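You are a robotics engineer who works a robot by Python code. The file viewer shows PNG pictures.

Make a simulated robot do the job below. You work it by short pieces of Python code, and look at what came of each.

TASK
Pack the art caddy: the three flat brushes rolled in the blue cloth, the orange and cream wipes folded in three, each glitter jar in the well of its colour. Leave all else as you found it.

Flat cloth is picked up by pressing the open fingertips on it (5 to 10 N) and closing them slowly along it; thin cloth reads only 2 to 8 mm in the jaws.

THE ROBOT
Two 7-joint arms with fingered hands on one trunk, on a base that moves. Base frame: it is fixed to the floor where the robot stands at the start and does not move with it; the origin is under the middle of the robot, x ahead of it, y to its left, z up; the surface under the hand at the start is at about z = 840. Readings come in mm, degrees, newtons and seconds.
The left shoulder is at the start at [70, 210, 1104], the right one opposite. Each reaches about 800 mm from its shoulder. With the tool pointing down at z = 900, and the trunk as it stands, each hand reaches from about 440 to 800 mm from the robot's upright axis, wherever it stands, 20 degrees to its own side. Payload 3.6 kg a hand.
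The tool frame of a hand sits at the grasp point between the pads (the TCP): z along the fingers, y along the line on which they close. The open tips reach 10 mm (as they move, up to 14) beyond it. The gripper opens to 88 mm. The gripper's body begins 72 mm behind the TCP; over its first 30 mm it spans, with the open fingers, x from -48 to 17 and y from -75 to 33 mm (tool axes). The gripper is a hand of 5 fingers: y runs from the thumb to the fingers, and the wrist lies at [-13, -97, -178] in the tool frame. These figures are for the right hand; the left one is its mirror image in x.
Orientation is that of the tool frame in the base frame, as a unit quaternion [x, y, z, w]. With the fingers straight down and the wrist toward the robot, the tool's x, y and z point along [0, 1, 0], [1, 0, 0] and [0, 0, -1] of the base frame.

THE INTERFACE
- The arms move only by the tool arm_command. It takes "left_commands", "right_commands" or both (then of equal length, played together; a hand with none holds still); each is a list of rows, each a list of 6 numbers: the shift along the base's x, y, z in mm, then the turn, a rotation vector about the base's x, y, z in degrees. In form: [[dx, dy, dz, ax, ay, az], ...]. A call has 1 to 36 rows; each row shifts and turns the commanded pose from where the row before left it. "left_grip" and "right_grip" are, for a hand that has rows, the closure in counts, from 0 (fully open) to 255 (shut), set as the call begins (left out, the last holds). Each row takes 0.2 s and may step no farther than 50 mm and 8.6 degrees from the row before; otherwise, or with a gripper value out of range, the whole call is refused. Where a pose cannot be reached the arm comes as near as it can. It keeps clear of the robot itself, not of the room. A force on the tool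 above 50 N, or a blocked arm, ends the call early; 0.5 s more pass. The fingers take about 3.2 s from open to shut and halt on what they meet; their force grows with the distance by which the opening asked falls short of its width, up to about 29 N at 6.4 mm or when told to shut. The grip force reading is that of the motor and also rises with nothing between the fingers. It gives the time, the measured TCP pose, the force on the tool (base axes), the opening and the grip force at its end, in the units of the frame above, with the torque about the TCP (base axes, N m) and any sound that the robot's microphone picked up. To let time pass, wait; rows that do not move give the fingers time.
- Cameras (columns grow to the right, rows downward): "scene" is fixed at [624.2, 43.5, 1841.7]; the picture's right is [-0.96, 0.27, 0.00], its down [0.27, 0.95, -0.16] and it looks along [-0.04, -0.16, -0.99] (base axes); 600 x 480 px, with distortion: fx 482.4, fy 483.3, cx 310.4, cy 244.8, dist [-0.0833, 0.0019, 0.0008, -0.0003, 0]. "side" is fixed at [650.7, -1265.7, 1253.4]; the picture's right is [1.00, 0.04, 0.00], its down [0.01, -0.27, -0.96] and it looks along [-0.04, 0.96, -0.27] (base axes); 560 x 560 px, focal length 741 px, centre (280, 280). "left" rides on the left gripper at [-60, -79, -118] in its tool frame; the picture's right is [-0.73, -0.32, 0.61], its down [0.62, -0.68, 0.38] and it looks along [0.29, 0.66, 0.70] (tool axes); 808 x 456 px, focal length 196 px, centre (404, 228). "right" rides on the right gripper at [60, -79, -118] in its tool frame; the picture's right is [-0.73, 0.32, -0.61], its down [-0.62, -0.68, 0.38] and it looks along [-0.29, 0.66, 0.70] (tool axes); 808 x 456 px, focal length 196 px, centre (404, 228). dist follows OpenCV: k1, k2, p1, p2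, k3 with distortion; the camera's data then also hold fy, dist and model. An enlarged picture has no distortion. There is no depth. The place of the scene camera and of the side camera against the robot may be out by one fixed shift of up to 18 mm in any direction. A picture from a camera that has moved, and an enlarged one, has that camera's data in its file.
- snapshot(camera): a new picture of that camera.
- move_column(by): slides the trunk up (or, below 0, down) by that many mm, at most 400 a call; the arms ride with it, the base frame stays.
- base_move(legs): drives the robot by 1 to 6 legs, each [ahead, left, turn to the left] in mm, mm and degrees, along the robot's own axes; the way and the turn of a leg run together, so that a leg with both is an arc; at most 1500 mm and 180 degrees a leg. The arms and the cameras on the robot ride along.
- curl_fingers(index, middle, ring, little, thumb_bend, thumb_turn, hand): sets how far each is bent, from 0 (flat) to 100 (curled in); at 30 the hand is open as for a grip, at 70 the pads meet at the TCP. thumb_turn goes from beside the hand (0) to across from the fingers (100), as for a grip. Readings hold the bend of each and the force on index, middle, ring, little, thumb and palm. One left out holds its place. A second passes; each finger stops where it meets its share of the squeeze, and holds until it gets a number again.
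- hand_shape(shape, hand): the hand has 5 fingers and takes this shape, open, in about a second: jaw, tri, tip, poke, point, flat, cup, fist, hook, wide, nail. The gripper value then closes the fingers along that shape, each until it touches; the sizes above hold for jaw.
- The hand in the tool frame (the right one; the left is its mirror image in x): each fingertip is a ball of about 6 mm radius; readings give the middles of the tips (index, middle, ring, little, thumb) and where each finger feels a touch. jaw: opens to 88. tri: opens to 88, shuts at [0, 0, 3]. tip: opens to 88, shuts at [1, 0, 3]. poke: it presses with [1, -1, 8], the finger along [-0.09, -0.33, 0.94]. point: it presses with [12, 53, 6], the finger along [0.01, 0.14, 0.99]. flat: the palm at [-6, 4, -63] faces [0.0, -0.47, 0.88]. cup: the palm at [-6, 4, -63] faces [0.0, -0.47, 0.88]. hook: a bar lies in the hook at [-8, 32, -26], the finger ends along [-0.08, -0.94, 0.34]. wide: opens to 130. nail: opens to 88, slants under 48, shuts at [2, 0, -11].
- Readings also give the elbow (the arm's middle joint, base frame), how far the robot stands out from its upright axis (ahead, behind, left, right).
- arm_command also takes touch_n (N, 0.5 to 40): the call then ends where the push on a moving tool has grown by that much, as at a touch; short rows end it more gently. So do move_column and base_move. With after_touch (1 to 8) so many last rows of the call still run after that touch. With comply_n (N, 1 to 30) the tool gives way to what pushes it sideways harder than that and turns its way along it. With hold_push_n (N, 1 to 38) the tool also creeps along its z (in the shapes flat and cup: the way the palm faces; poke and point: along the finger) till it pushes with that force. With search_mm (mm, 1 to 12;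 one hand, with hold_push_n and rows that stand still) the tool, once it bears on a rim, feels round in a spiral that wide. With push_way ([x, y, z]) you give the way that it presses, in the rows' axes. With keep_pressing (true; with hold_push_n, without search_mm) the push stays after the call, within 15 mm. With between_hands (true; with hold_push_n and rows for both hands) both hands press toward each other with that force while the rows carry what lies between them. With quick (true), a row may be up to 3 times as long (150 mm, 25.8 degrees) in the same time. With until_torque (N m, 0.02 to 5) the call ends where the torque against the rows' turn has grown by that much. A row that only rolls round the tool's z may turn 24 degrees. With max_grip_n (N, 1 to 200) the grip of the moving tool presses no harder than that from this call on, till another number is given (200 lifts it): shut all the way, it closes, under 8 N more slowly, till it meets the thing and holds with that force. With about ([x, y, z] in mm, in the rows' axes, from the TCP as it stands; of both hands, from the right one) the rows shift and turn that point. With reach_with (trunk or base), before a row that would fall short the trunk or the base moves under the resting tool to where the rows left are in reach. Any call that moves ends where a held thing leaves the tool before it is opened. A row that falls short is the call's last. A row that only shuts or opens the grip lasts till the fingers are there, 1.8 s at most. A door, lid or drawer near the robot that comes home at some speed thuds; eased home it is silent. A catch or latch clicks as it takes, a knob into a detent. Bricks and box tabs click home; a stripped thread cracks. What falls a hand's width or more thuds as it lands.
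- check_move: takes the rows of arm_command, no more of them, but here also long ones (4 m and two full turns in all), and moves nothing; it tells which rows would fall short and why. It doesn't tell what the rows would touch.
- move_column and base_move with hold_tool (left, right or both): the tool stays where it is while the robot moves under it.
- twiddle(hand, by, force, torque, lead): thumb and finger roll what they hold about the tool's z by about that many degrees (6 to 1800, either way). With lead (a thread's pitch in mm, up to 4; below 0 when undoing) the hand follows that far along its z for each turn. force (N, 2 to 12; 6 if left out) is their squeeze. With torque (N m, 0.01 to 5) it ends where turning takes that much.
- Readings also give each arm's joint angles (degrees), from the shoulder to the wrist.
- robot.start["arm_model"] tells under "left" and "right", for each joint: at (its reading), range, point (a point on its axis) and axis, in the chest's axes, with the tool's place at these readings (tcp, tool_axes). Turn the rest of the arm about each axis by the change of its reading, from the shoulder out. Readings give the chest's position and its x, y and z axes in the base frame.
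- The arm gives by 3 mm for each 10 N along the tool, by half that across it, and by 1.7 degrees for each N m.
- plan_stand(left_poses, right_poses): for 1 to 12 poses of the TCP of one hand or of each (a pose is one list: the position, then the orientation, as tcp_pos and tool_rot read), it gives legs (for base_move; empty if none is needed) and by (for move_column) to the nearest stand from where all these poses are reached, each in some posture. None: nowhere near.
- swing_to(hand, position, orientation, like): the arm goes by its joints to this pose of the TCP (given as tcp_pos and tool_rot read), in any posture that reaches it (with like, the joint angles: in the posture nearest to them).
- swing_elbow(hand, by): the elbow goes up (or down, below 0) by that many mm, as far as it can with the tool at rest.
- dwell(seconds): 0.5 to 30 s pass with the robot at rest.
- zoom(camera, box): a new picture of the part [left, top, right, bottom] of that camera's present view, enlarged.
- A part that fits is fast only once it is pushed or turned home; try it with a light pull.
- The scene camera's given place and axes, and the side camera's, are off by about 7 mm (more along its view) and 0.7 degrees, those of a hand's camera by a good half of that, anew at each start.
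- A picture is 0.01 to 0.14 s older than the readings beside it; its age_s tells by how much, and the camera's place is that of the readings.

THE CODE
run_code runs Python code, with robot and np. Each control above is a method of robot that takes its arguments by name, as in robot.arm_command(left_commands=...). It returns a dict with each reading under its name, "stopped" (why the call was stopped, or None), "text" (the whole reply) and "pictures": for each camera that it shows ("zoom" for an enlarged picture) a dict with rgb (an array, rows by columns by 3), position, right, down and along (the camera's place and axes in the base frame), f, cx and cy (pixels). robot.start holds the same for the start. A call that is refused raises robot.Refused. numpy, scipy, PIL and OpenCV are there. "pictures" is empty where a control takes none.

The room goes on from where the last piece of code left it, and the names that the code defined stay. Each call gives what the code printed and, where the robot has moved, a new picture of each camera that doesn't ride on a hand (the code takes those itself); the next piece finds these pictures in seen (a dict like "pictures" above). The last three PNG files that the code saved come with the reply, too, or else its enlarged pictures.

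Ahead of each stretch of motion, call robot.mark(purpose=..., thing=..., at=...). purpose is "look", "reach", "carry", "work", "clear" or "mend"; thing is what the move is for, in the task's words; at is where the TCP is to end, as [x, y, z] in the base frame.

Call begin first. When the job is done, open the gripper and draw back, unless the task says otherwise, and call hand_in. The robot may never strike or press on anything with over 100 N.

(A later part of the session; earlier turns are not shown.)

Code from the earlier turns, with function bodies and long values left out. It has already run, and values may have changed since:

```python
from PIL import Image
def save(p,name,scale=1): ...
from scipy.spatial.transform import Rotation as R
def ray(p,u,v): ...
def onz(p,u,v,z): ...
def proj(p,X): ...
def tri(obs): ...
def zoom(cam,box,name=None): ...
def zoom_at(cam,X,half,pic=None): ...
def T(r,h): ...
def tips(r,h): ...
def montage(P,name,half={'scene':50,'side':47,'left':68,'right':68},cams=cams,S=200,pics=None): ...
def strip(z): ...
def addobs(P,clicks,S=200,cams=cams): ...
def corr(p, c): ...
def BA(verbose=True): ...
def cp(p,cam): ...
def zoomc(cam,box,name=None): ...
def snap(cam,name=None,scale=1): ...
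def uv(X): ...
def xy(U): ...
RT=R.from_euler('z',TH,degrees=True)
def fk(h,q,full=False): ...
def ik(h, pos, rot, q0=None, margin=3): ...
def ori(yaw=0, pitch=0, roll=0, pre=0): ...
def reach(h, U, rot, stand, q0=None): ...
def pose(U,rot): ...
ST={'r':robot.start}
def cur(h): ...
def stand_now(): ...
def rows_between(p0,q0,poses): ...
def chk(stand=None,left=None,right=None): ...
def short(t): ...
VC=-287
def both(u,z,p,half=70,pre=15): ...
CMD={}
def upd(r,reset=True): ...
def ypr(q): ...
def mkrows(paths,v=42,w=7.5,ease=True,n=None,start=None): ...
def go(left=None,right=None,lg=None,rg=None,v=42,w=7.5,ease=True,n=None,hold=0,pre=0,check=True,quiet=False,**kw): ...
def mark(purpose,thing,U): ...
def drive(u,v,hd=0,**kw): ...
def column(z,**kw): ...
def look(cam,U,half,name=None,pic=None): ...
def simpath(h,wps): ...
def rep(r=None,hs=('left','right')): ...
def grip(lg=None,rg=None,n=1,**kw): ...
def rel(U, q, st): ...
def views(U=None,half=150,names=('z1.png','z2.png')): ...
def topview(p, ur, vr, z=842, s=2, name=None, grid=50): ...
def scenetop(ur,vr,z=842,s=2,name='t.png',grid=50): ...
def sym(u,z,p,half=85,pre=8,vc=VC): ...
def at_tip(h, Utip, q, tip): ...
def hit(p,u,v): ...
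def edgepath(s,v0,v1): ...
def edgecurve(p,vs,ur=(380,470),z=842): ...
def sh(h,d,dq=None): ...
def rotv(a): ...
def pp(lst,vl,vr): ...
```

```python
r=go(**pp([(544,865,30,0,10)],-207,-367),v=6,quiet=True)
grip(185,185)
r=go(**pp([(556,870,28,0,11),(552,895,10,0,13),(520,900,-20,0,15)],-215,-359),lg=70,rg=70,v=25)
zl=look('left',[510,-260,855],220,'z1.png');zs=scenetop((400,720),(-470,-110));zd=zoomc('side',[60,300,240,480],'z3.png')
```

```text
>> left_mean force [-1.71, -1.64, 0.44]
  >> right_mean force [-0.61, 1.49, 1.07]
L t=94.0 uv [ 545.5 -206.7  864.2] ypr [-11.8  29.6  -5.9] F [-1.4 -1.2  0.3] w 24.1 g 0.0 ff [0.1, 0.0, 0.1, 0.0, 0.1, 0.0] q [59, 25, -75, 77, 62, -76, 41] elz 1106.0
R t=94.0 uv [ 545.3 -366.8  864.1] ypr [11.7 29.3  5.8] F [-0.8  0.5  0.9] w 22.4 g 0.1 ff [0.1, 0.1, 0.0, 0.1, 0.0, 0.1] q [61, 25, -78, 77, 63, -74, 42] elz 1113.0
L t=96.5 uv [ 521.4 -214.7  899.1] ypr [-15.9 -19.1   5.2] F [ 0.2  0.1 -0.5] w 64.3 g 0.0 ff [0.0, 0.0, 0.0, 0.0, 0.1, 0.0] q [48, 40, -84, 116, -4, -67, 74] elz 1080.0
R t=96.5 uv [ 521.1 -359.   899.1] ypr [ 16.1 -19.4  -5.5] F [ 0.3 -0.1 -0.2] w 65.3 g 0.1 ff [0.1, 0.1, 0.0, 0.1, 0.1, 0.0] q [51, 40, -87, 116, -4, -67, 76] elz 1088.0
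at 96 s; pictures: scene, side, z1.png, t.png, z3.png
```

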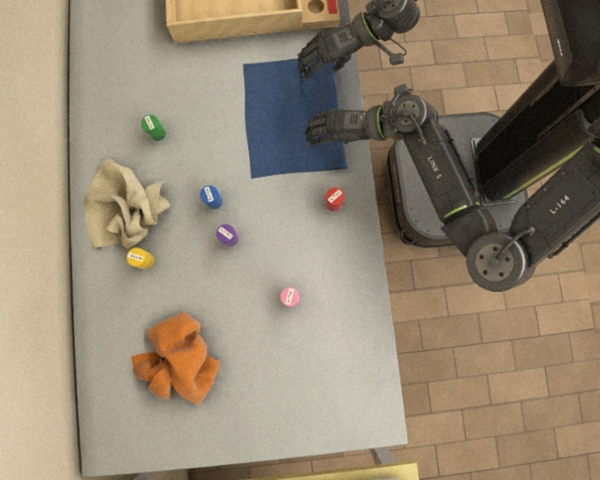

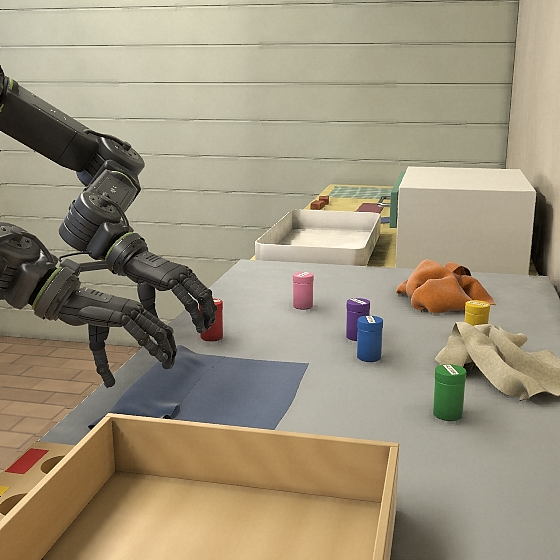

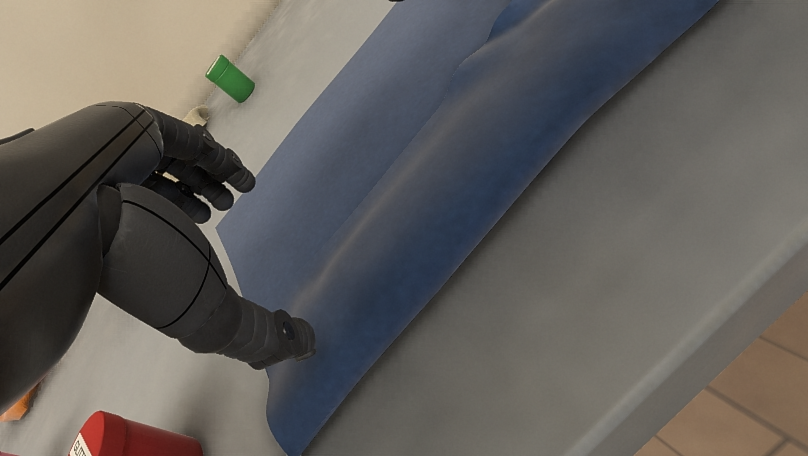

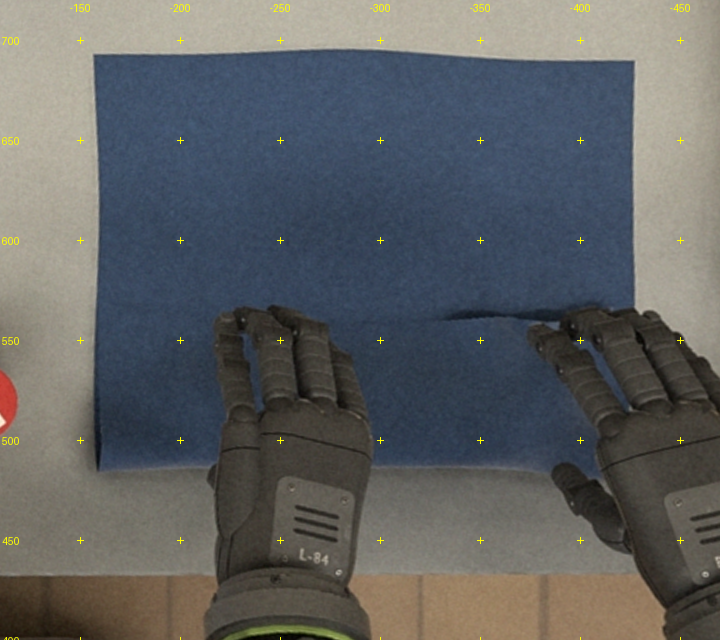

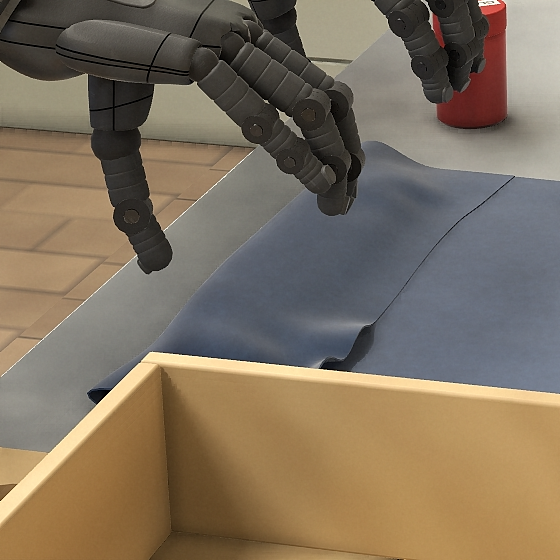

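```python
for h in('left','right'): CMD[h]=cur(h)
for ub in (22,70,110):
  for zc in (1248,1310):
    seq=[(509,853,-3),(520,865,30),(530,875,65),(550,865,-40),(580,870,60),(610,865,-35),(650,870,55)]
    L,Rr=zip(*[sym(*s,half=70,pre=15) for s in seq])
    print(ub,zc,short(chk((ub,VC,0,zc),left=L,right=Rr))[:150])
zr=look('right',[510,-310,855],220,'z1.png')
zs=zoomc('scene',[260,50,360,180]);im=zs['rgb'].astype(float);Image.fromarray(np.clip((im-25)*3,0,255).astype(np.uint8)).save('z2.png')
```

```text
22 1248 left hand would fall short: row 3, 5, 6, 7 (row 3: joint 6 at its end (1 is at the shoulder); short by 2.0 mm and 5.0 degrees; no clear posture reache
22 1310 left hand would fall short: row 3, 4, 5, 6, 7 (row 3: joint 6 at its end (1 is at the shoulder); short by 3.0 mm and 10.0 degrees; no clear posture re
70 1248 left hand would fall short: row 7 (row 7: the arm is stretched; short by 5.0 mm and 11.0 degrees; no clear posture reaches the last pose from here; it
70 1310 left hand would fall short: row 5, 7 (row 5: joint 6 at its end (1 is at the shoulder); short by 2.0 mm and 6.0 degrees; no clear posture reaches the 
110 1248 every row is in reach
110 1310 left hand would fall short: row 7 (row 7: the arm is stretched; short by 4.0 mm and 8.0 degrees; the last pose is in reach with the trunk moved by -10
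at 96 s; pictures: scene, side, z1.png, z2.png
```

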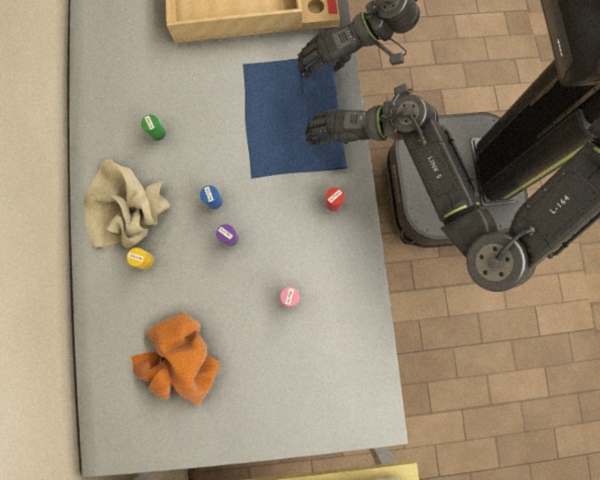

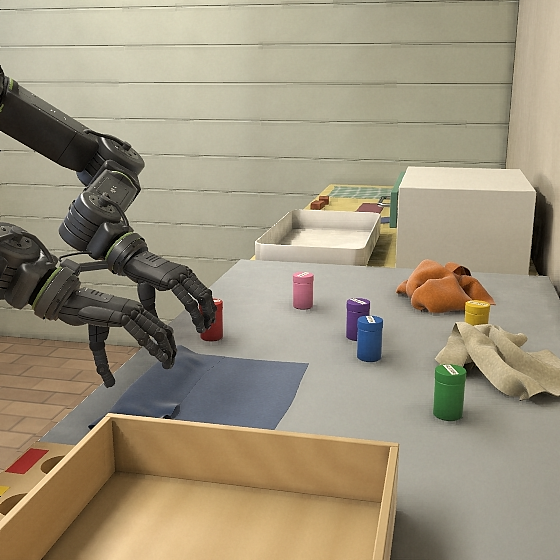

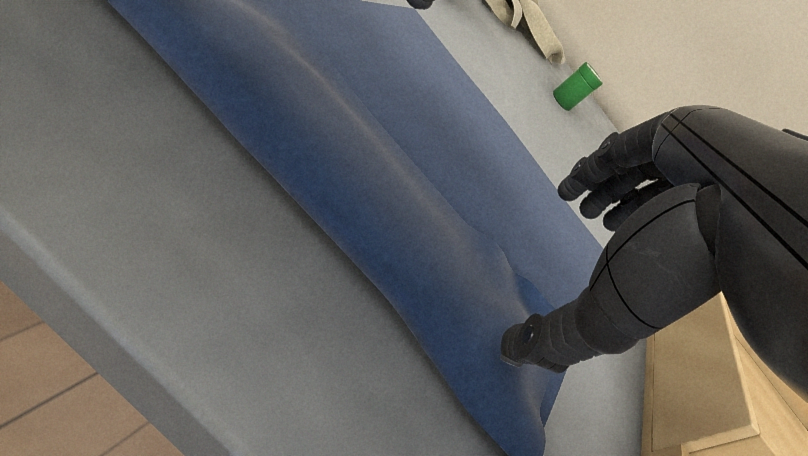

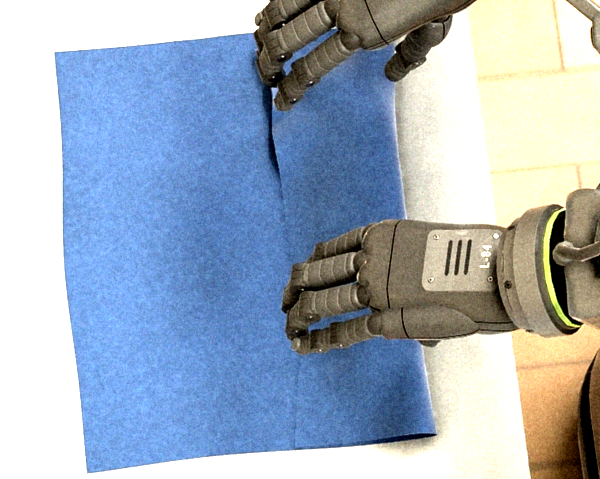

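```python
mark('work','brushes in the blue cloth',[510,-287,853])
drive(110,VC,0,hold_tool='both')
r=go(**pp([(512,875,-8,0,15),(511,853.5,-3,0,15)],-220,-358),v=15,quiet=True)
for h in('left','right'): print(uv(tips(ST['r'],h))[[0,1,2,4]])
r=grip(255,255,max_grip_n=12)
for h in('left','right'): print(uv(tips(ST['r'],h))[[0,1,2,4]])
zl=look('left',[510,-260,855],180,'z1.png');zs=scenetop((400,720),(-470,-110));zd=zoomc('side',[60,300,240,480],'z3.png')
```

```text
stand [ 111.2 -291.6    0.1 1248.2]
L t=99.6 uv [ 521.6 -214.7  899.3] ypr [-16.  -19.1   5.2] F [-0.   0.1 -0.8] w 64.3 g 0.1 ff [0.1, 0.0, 0.1, 0.1, 0.0, 0.0] q [40, 44, -87, 130, -14, -77, 77] elz 1064.0
R t=99.6 uv [ 521.7 -358.5  899.3] ypr [ 16.1 -19.4  -5.5] F [ 0.  -0.2 -0.9] w 65.3 g 0.1 ff [0.0, 0.0, 0.1, 0.1, 0.1, 0.1] q [43, 42, -91, 130, -14, -79, 79] elz 1067.9
[[ 546.3 -235.3  852.1]
 [ 550.5 -220.8  852. ]
 [ 552.9 -208.1  854.9]
 [ 473.8 -211.   847.8]]
[[ 545.5 -343.5  851.2]
 [ 549.3 -357.2  852.9]
 [ 553.3 -369.8  855.2]
 [ 473.5 -367.3  848.5]]
  >> left_mean force [0.38, -0.6, 3.43]
  >> left_touch [[-4.9, 19.5, 9.0], [6.8, 17.8, 11.4], None, None, [0.3, -21.2, 3.3]]
  >> right_mean force [0.57, 0.34, 1.65]
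  >> right_touch [[6.2, 13.6, 3.0], [-7.2, 8.1, 2.9], [-22.7, 4.0, 1.5], None, [-0.5, -25.2, 2.7]]
L t=104.2 uv [ 511.4 -220.7  856.9] ypr [-15.1  -3.3   0.7] F [-0.3 -1.4  7. ] w 29.2 g 12.4 ff [5.0, 4.8, 0.1, 0.0, 10.0, 0.0] q [41, 41, -84, 124, 6, -74, 73] elz 1063.0
R t=104.2 uv [ 510.6 -357.8  854.4] ypr [15.1 -3.  -1.1] F [0.4 0.9 2.6] w 22.1 g 12.0 ff [6.4, 2.5, 2.0, 0.1, 13.1, 0.1] q [44, 41, -88, 123, 7, -74, 75] elz 1068.0
[[ 529.3 -231.4  855.3]
 [ 532.3 -216.6  854.3]
 [ 529.2 -201.5  857.7]
 [ 487.6 -215.1  853.6]]
[[ 525.7 -350.3  851.4]
 [ 524.9 -365.1  851.2]
 [ 524.3 -378.   854.8]
 [ 482.4 -364.8  849.8]]
at 104 s; pictures: scene, side, z1.png, t.png, z3.png
```

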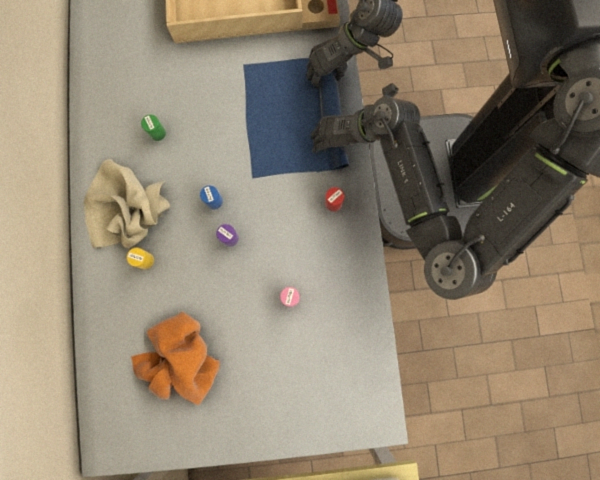

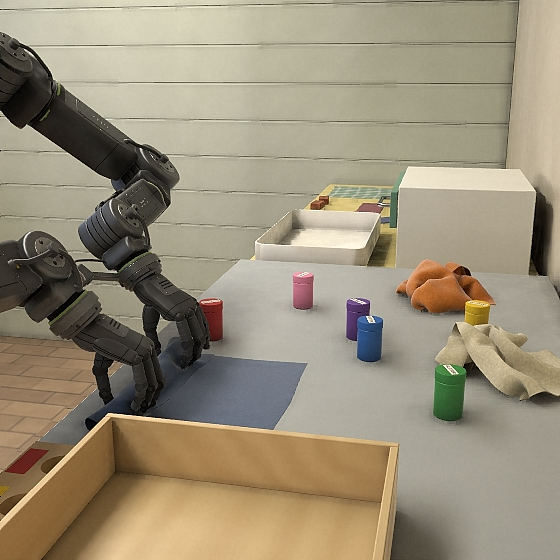

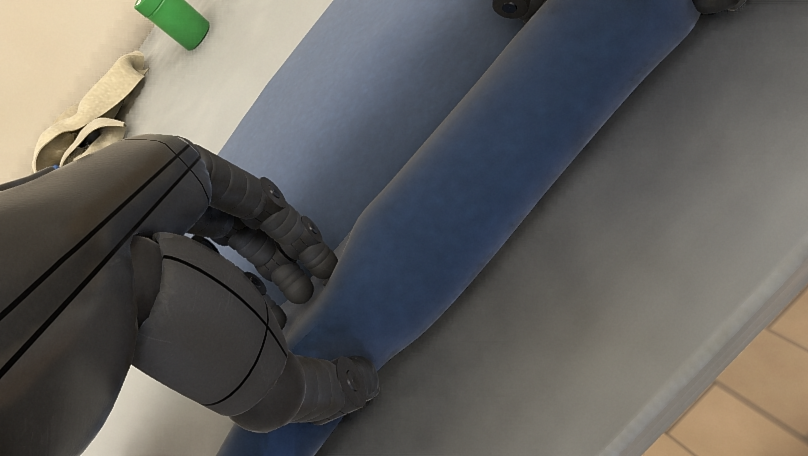

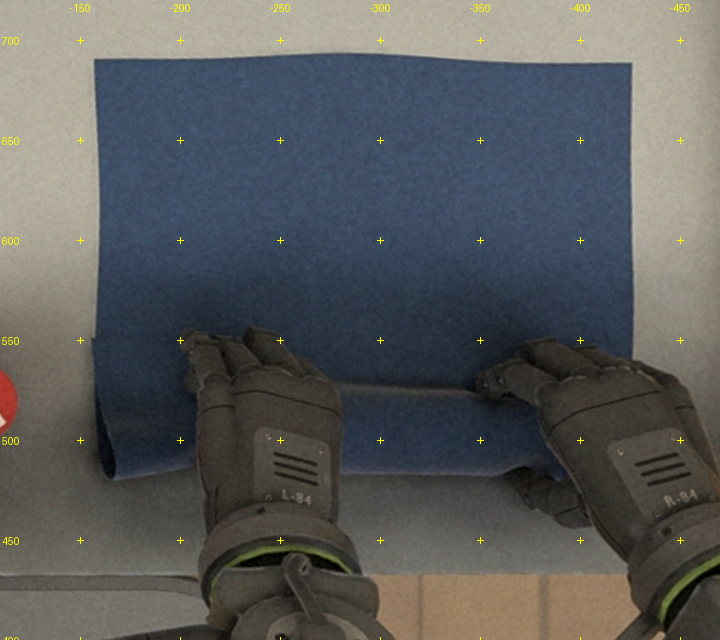

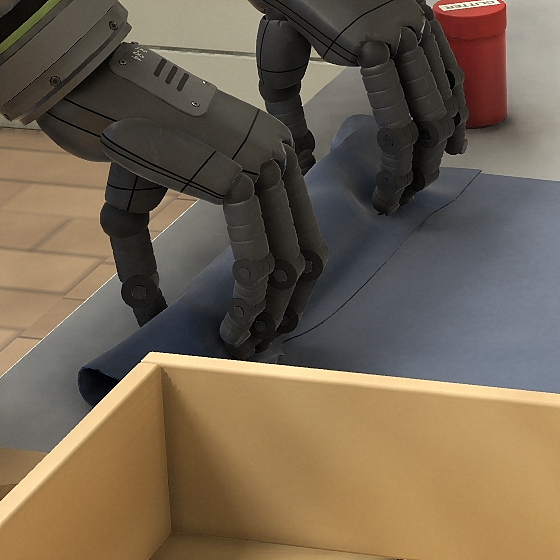

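```python
for h in('left','right'): CMD[h]=cur(h)
def rollpath(h,p_end,Uend,n=4,lift=0):
    U,q=CMD[h];ft=np.array(ST['r'][h+'_fingertips'])[:2].mean(0)
    F0=U+uv(q.apply(ft));p0=ypr_p(q);P=[]
    Uend=np.array([Uend[0],F0[1],Uend[1]])
    for k in np.linspace(0,1,n+1)[1:]:
        qq=rotv((p_end-p0)*k)*q
        P.append(at_tip(h,F0+(Uend-F0)*k+[0,0,lift*np.sin(np.pi*k)],qq,ft))
    return P
def ypr_p(q):
    z=uv(q.apply([0,0,1]));return np.degrees(np.arctan2(-z[0],-z[2]))
r=go(left=rollpath('left',64,(533,853)),right=rollpath('right',64,(530,852.5)),w=6)
for h in('left','right'): print(uv(tips(ST['r'],h))[[0,1,2,4]])
zl=look('left',[520,-260,855],180,'z1.png');zs=scenetop((400,720),(-470,-110));zd=zoomc('side',[60,300,240,480],'z3.png')
```

```text
>> left_touch [[-6.9, 23.7, 10.5], None, None, None, [-0.4, -18.5, 2.3]]
  >> right_touch [[7.4, 11.0, 4.2], [-9.6, 6.8, 5.2], [-21.4, 3.1, 3.8], None, [0.7, -26.3, 4.0]]
L t=107.5 uv [ 527.7 -220.1  869.6] ypr [-31.7  60.5 -28. ] F [-2.2 -1.8  4.6] w 21.4 g 11.8 ff [8.5, 0.0, 0.1, 0.0, 11.0, 0.0] q [74, 21, -107, 69, 111, -77, 32] elz 1160.0
R t=107.5 uv [ 528.1 -358.4  867.1] ypr [31.  60.4 27.4] F [-2.1 -0.5  4.7] w 15.6 g 11.7 ff [9.4, 6.6, 1.1, 0.1, 16.5, 0.0] q [74, 21, -106, 69, 110, -77, 33] elz 1157.0
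[[ 532.6 -229.7  849.8]
 [ 530.5 -214.4  856. ]
 [ 533.7 -199.6  857.4]
 [ 515.6 -215.3  887.7]]
[[ 529.8 -348.4  853.5]
 [ 528.6 -364.8  853.2]
 [ 532.8 -378.8  857.4]
 [ 513.  -363.8  891.6]]
at 107 s; pictures: scene, side, z1.png, t.png, z3.png
```

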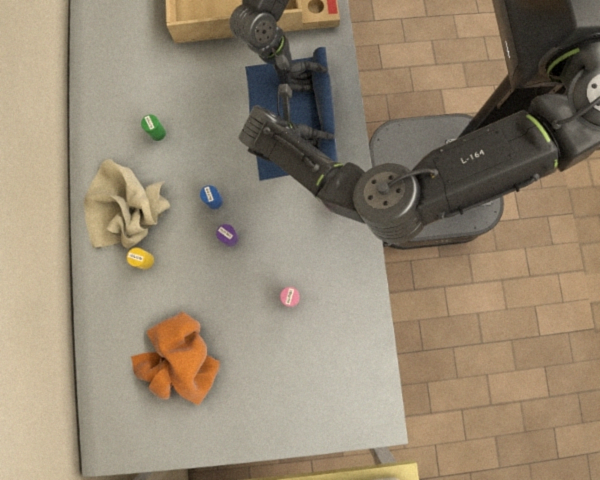

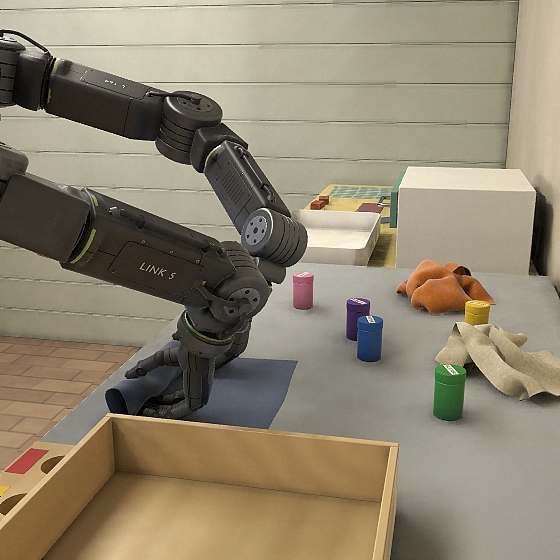

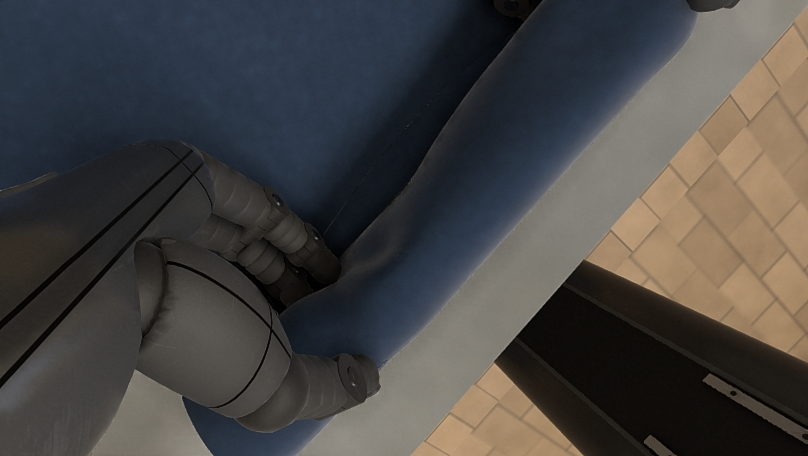

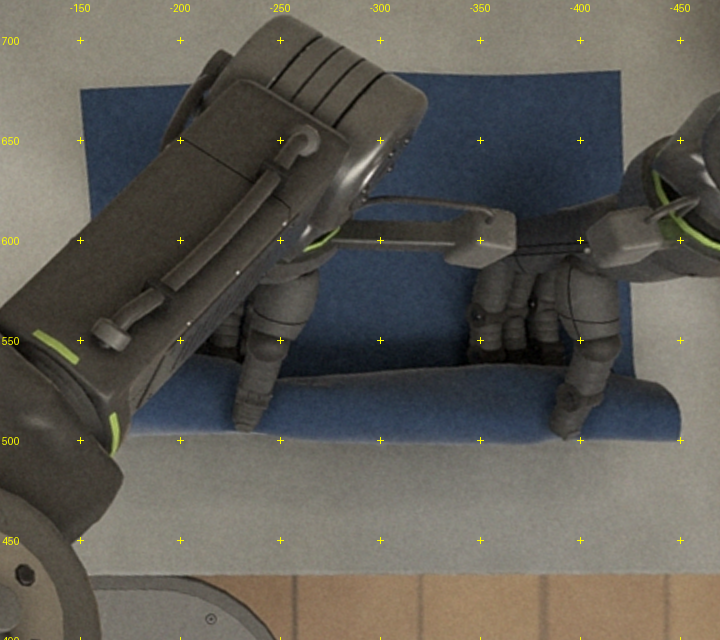

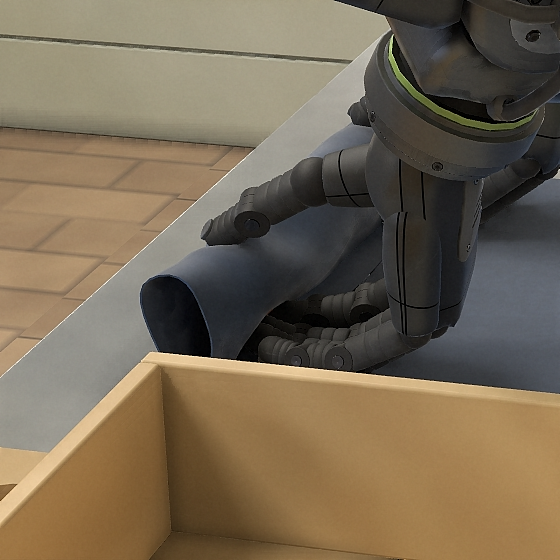

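```python
SG={'left':1,'right':-1}
def hq(h,p,pre=15): return ori(0,p,0,-SG[h]*pre)
def midpose(h,u,v,z,p,pre=15): return at_tip(h,[u,v,z],hq(h,p,pre),[0,0,3])
def midnow(h):
    U,q=cur(h);return U+uv(q.apply([0,0,3]))
def go1(h,P,g=None,**kw): return go(**{h:P,h[0]+'g':g},**kw)
def letgo(h,g,rise=4,fwd=3):
    CMD[h]=cur(h)
    go1(h,[sh(h,[fwd,0,rise])],g,n=2,ease=False,quiet=True)
m=midnow('left');print(m)
letgo('left',150)
r=go1('left',[midpose('left',526,-222,873,45),midpose('left',522,-222,871,20),midpose('left',518,-224,868,-30)],96,w=7.5)
for h in('left','right'): print(uv(tips(ST['r'],h))[[0,1,2,4]])
zl=look('left',[520,-260,855],180,'z1.png');zs=scenetop((400,720),(-470,-110));zd=zoomc('side',[60,300,240,480],'z3.png')
```

```text
[ 525.  -220.1  868.3]
  >> right_touch [[6.9, 10.8, 5.0], [-8.5, 4.2, 5.0], [-20.5, 0.8, 6.4], None, [0.9, -25.6, 3.6]]
L t=113.1 uv [ 516.  -223.8  870. ] ypr [-17.2 -29.    8.1] F [-0.1  0.2 -0.5] w 54.4 g 0.0 ff [0.0, 0.0, 0.0, 0.0, 0.0, 0.0] q [44, 40, -103, 124, -32, -80, 90] elz 1060.0
[[ 543.4 -237.7  882.3]
 [ 548.6 -224.6  885.4]
 [ 551.  -209.8  888.7]
 [ 488.7 -214.4  851. ]]
[[ 528.8 -349.4  852.4]
 [ 527.6 -366.6  853.2]
 [ 531.3 -379.2  858.4]
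 [ 512.  -362.8  889.8]]
at 113 s; pictures: scene, side, z1.png, t.png, z3.png
```

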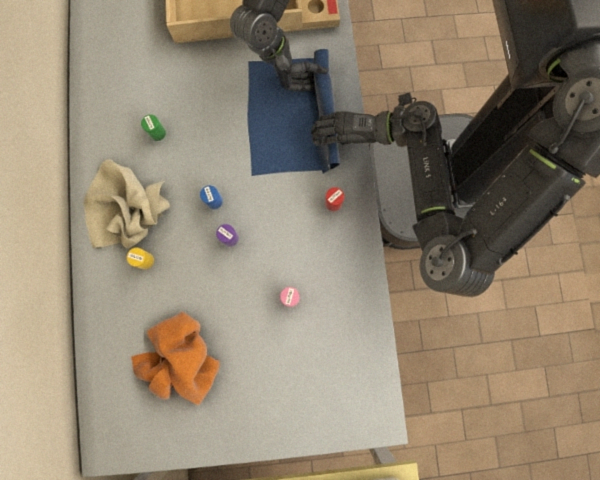

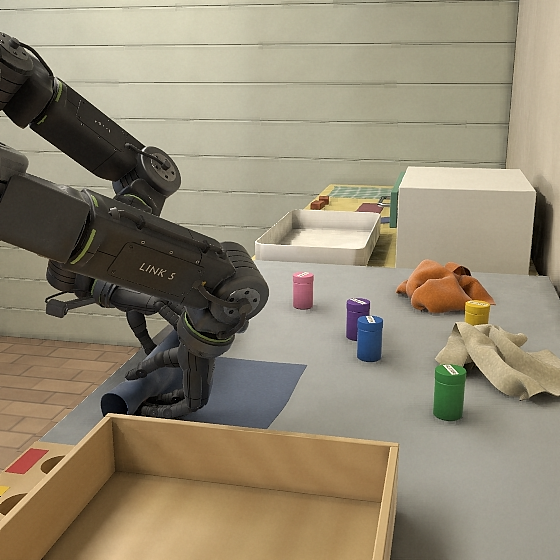

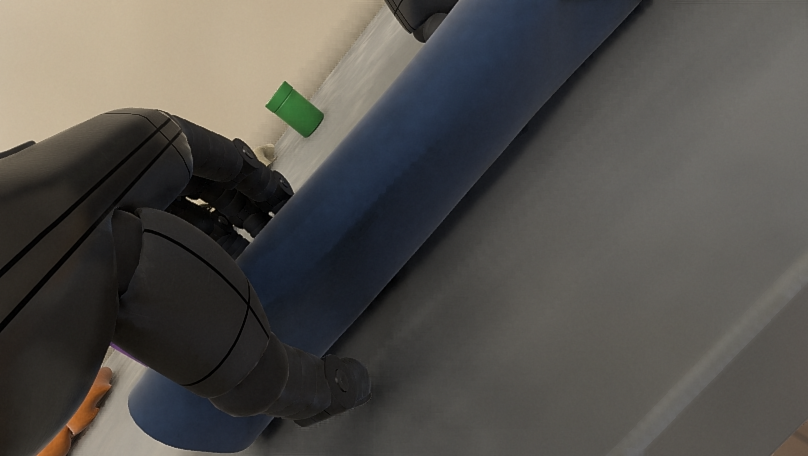

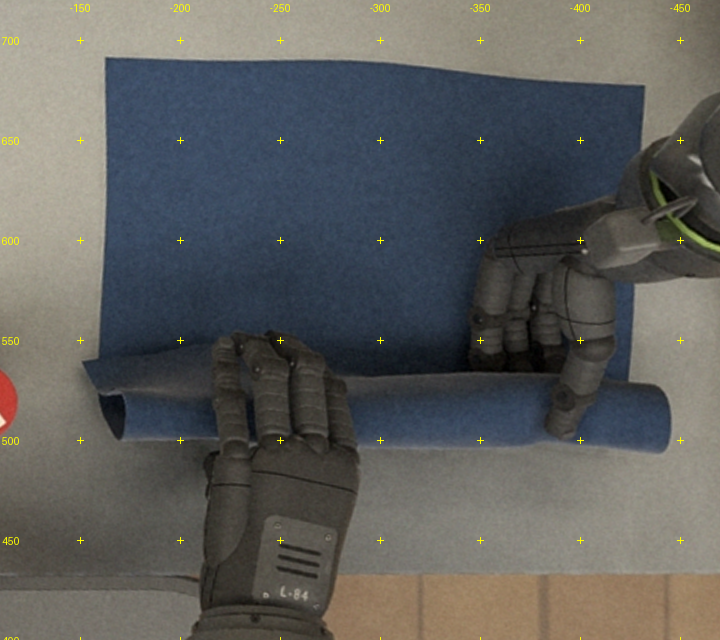

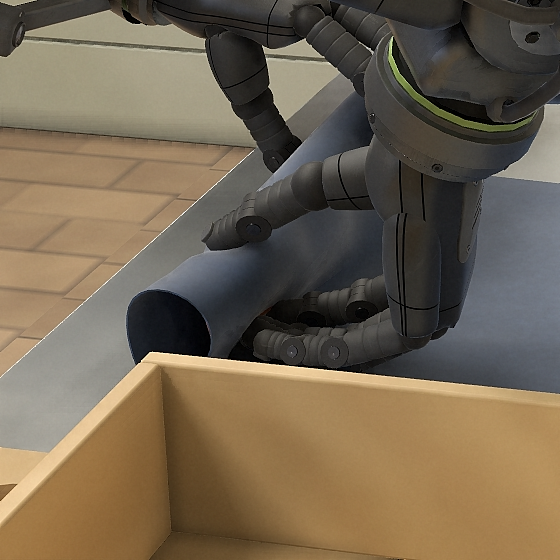

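```python
zd=zoomc('side',[95,345,195,445],'z3.png');zr=look('right',[525,-340,860],110,'z2.png')
zs2=zoomc('scene',[280,110,370,185],'z1.png')
# silhouette lines of the sleeve in the left camera, cut with planes v=const
def onv(p,u,v,vv):
    o,d=ray(p,u,v);o=uv(o);d=uv(d);return o+d*(vv-o[1])/d[1]
def onu(p,u,v,uu):
    o,d=ray(p,u,v);o=uv(o);d=uv(d);return o+d*(uu-o[0])/d[0]
for px in [(240,255),(300,187),(400,62),(140,380)]: print('top',onu(zl,*px,510))
for px in [(330,350),(450,210),(600,45)]: print('bot',onu(zl,*px,503))
```

```text
top [ 510.  -221.2  897.8]
top [ 510.  -250.   896.4]
top [ 510.  -298.3  896.6]
top [ 510.  -166.9  897.7]
bot [ 503.  -214.2  855.8]
bot [ 503.  -273.8  855.7]
bot [ 503.  -339.7  853.5]
at 113 s; pictures: z3.png, z2.png, z1.png
```

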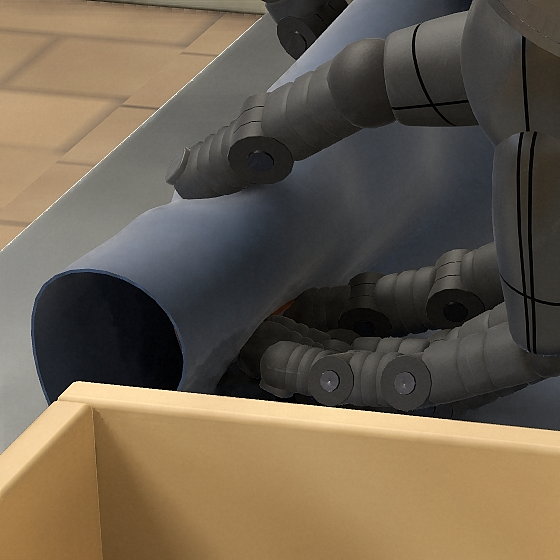

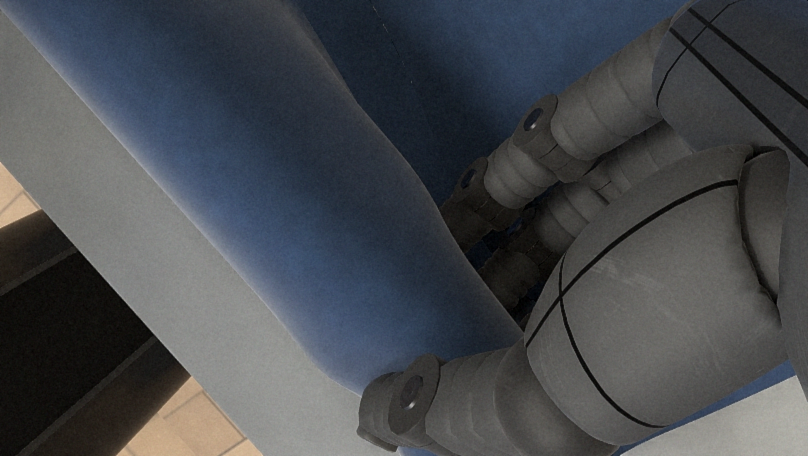

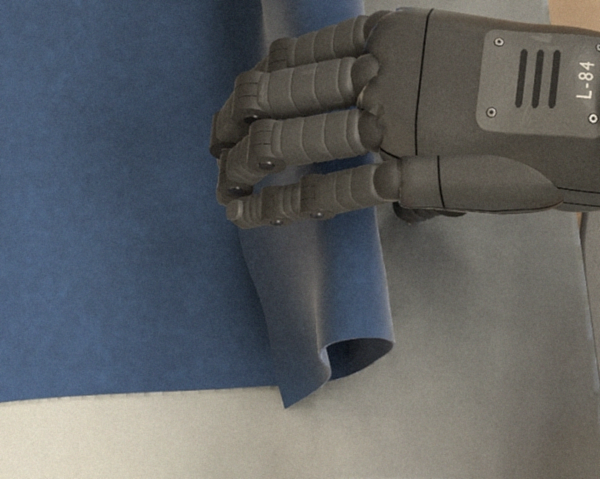

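```python
go1('left',[midpose('left',516,-224,876,-30)],255,n=3,hold=7,max_grip_n=12)
print(uv(tips(ST['r'],'left'))[[0,1,2,4]])
zl=look('left',[520,-260,865],180,'z1.png');zs=zoomc('scene',[260,40,370,185],'z2.png');zd=zoomc('side',[60,300,240,480],'z3.png')
```

```text
>> left_mean force [-0.53, 0.8, -0.48]
  >> left_touch [[-8.5, 1.1, -11.2], None, None, None, [-0.1, -13.4, 1.4]]
  >> right_mean force [-1.84, 0.99, 0.96]
  >> right_touch [[6.3, 10.6, 4.8], [-7.7, 6.2, 5.6], [-19.3, 1.8, 5.2], None, [1.8, -25.2, 4.2]]
L t=115.7 uv [ 514.7 -223.4  878.1] ypr [-17.  -28.9   8. ] F [-0.6  1.4  1.1] w 0.0 g 11.8 ff [0.7, 0.1, 0.1, 0.1, 6.0, 0.0] q [39, 41, -97, 126, -33, -79, 86] elz 1051.0
[[ 517.5 -228.7  875.5]
 [ 518.7 -214.4  876.6]
 [ 519.1 -200.5  879.5]
 [ 501.7 -221.2  865.8]]
at 117 s; pictures: scene, side, z1.png, z2.png, z3.png
```

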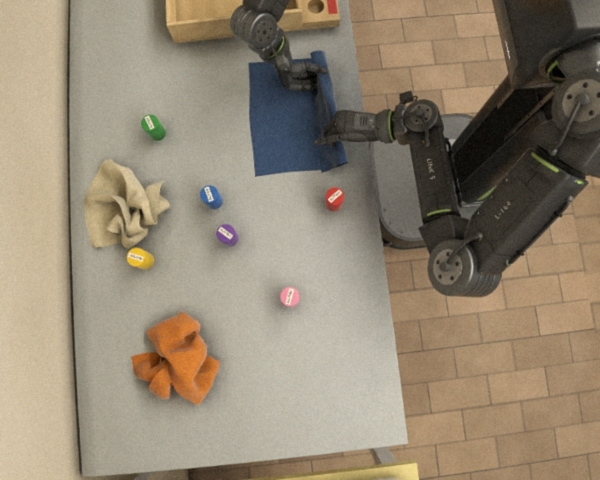

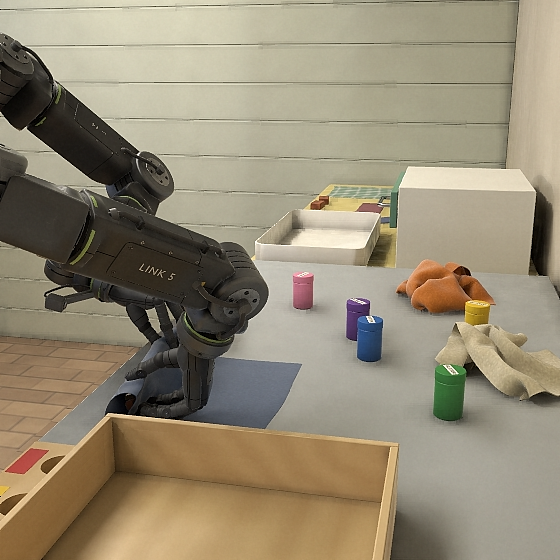

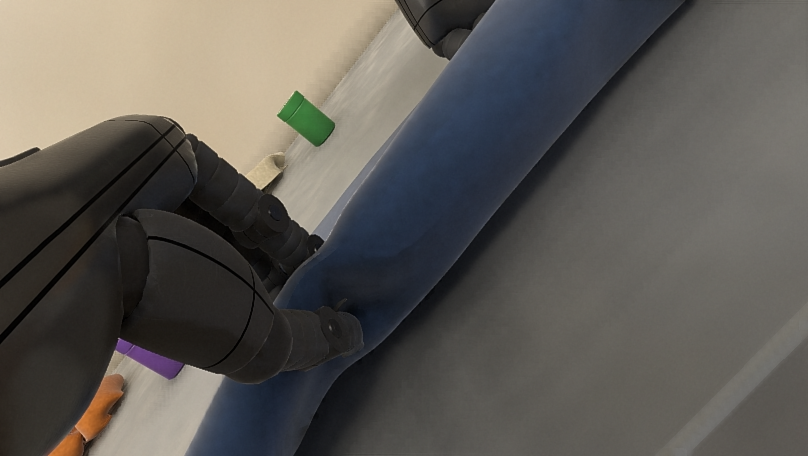

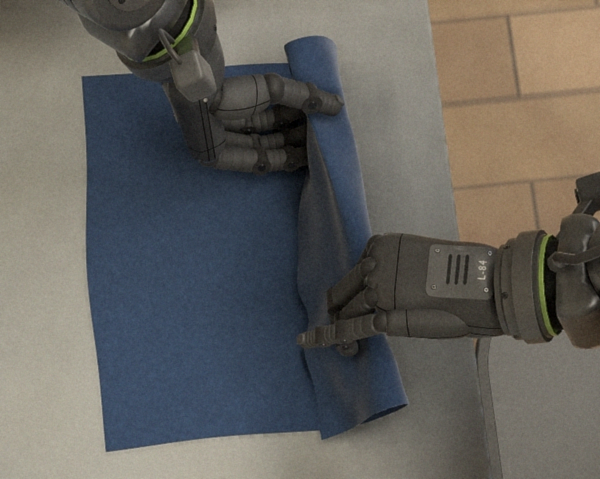

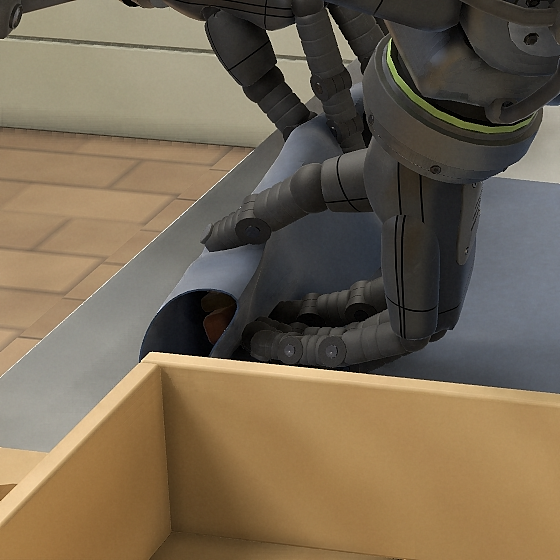

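```python
print(ST['r']['left_bend'],midnow('right'))
letgo('right',160)
r=go1('right',[midpose('right',527,-357,873,45),midpose('right',522,-356,871,20),midpose('right',517,-355,868,-30)],96,w=7.5)
for h in('left','right'): print(uv(tips(ST['r'],h))[[0,1,2,4]])
zr=look('right',[520,-310,860],180,'z1.png');zs=scenetop((400,720),(-470,-110),z=860);zd=zoomc('side',[80,320,220,460],'z3.png')
```

```text
[68.0, 72.0, 72.0, 45.0, 67.0, 100.0] [ 525.2 -358.1  864.6]
  >> left_touch [[-7.8, 0.6, -2.2], None, None, None, [-1.0, -8.9, -3.3]]
R t=125.7 uv [ 515.2 -355.1  871.3] ypr [ 17.7 -28.5  -8.7] F [-0.7 -0.3 -0.4] w 56.4 g 0.0 ff [0.0, 0.0, 0.0, 0.0, 0.1, 0.1] q [43, 40, -102, 124, -32, -80, 89] elz 1058.0
[[ 517.4 -231.2  874.7]
 [ 518.4 -215.8  875.9]
 [ 518.5 -202.5  879.5]
 [ 505.7 -221.9  869.2]]
[[ 542.6 -341.1  883.9]
 [ 547.1 -354.9  886.8]
 [ 549.1 -367.9  890.1]
 [ 487.9 -364.4  853.1]]
at 127 s; pictures: scene, side, z1.png, t.png, z3.png
```

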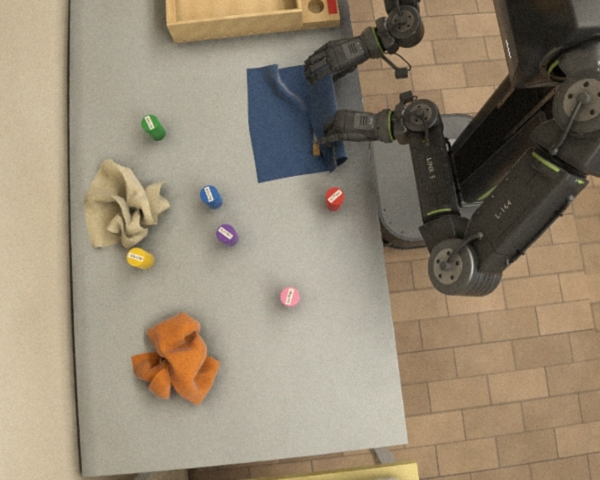

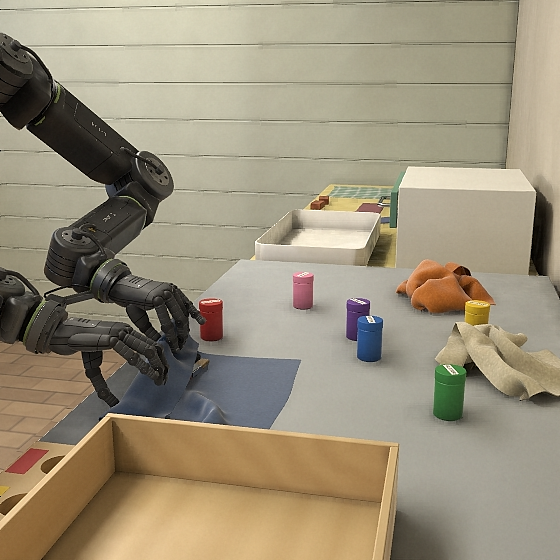

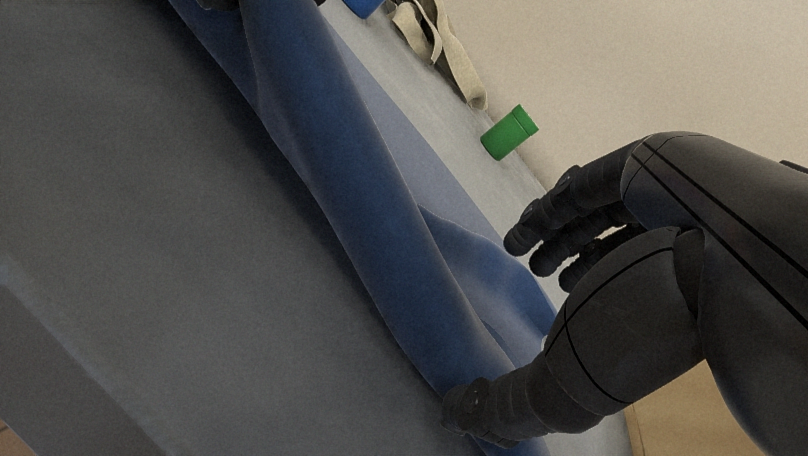

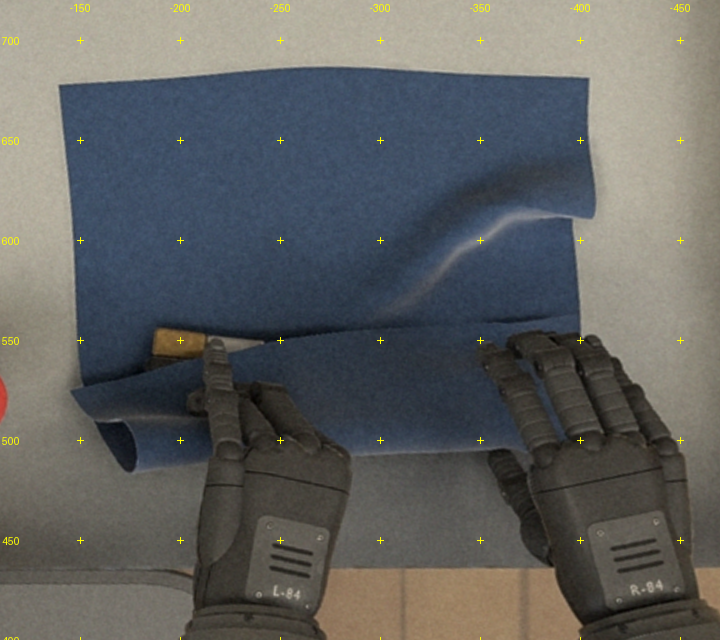

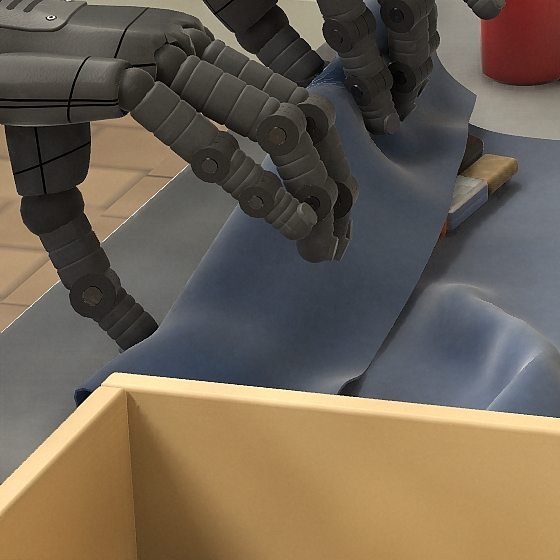

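```python
mark('mend','brushes in the blue cloth',[516,-222,860])
for h in('left','right'): CMD[h]=cur(h)
go(left=[midpose('left',518,-223,870,-20),midpose('left',520,-222,859,-3)],right=[midpose('right',516,-356,892,-22),midpose('right',560,-358,905,-8,12)],v=20,quiet=True)
grip(lg=175)
r=go(left=[midpose('left',526,-222,866,-3),midpose('left',545,-215,895,0,13),midpose('left',645,-195,885,0,9)],right=[midpose('right',570,-358,903,-6,12),midpose('right',600,-358,898,-3,10),midpose('right',645,-355,885,0,9)],lg=95,rg=95,v=30)
zl=look('left',[600,-260,845],260,'z1.png');zs=scenetop((420,740),(-470,-110),z=845);zd=zoomc('side',[80,290,320,470],'z3.png')
```

```text
>> left_mean force [-0.21, 0.15, -0.45]
  >> right_mean force [-0.27, -0.17, -0.39]
L t=129.3 uv [ 519.3 -221.8  862.6] ypr [-15.   -2.8   1. ] F [-0.3  0.1 -0.4] w 27.2 g 0.1 ff [0.0, 0.0, 0.1, 0.0, 0.0, 0.1] q [47, 41, -88, 123, 9, -74, 75] elz 1076.0
L t=131.4 uv [ 644.8 -194.9  888. ] ypr [-9.1  0.1  0.1] F [-0.4 -0.4 -0.6] w 55.4 g 0.1 ff [0.0, 0.0, 0.0, 0.1, 0.1, 0.0] q [56, 37, -80, 102, 29, -66, 64] elz 1106.0
R t=131.4 uv [ 645.  -355.   887.6] ypr [ 9.1 -0.3  0.3] F [-0.5 -0.2  0.1] w 53.4 g 0.1 ff [0.0, 0.1, 0.1, 0.0, 0.0, 0.1] q [58, 33, -83, 101, 28, -67, 68] elz 1107.0
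at 131 s; pictures: scene, side, z1.png, t.png, z3.png
```

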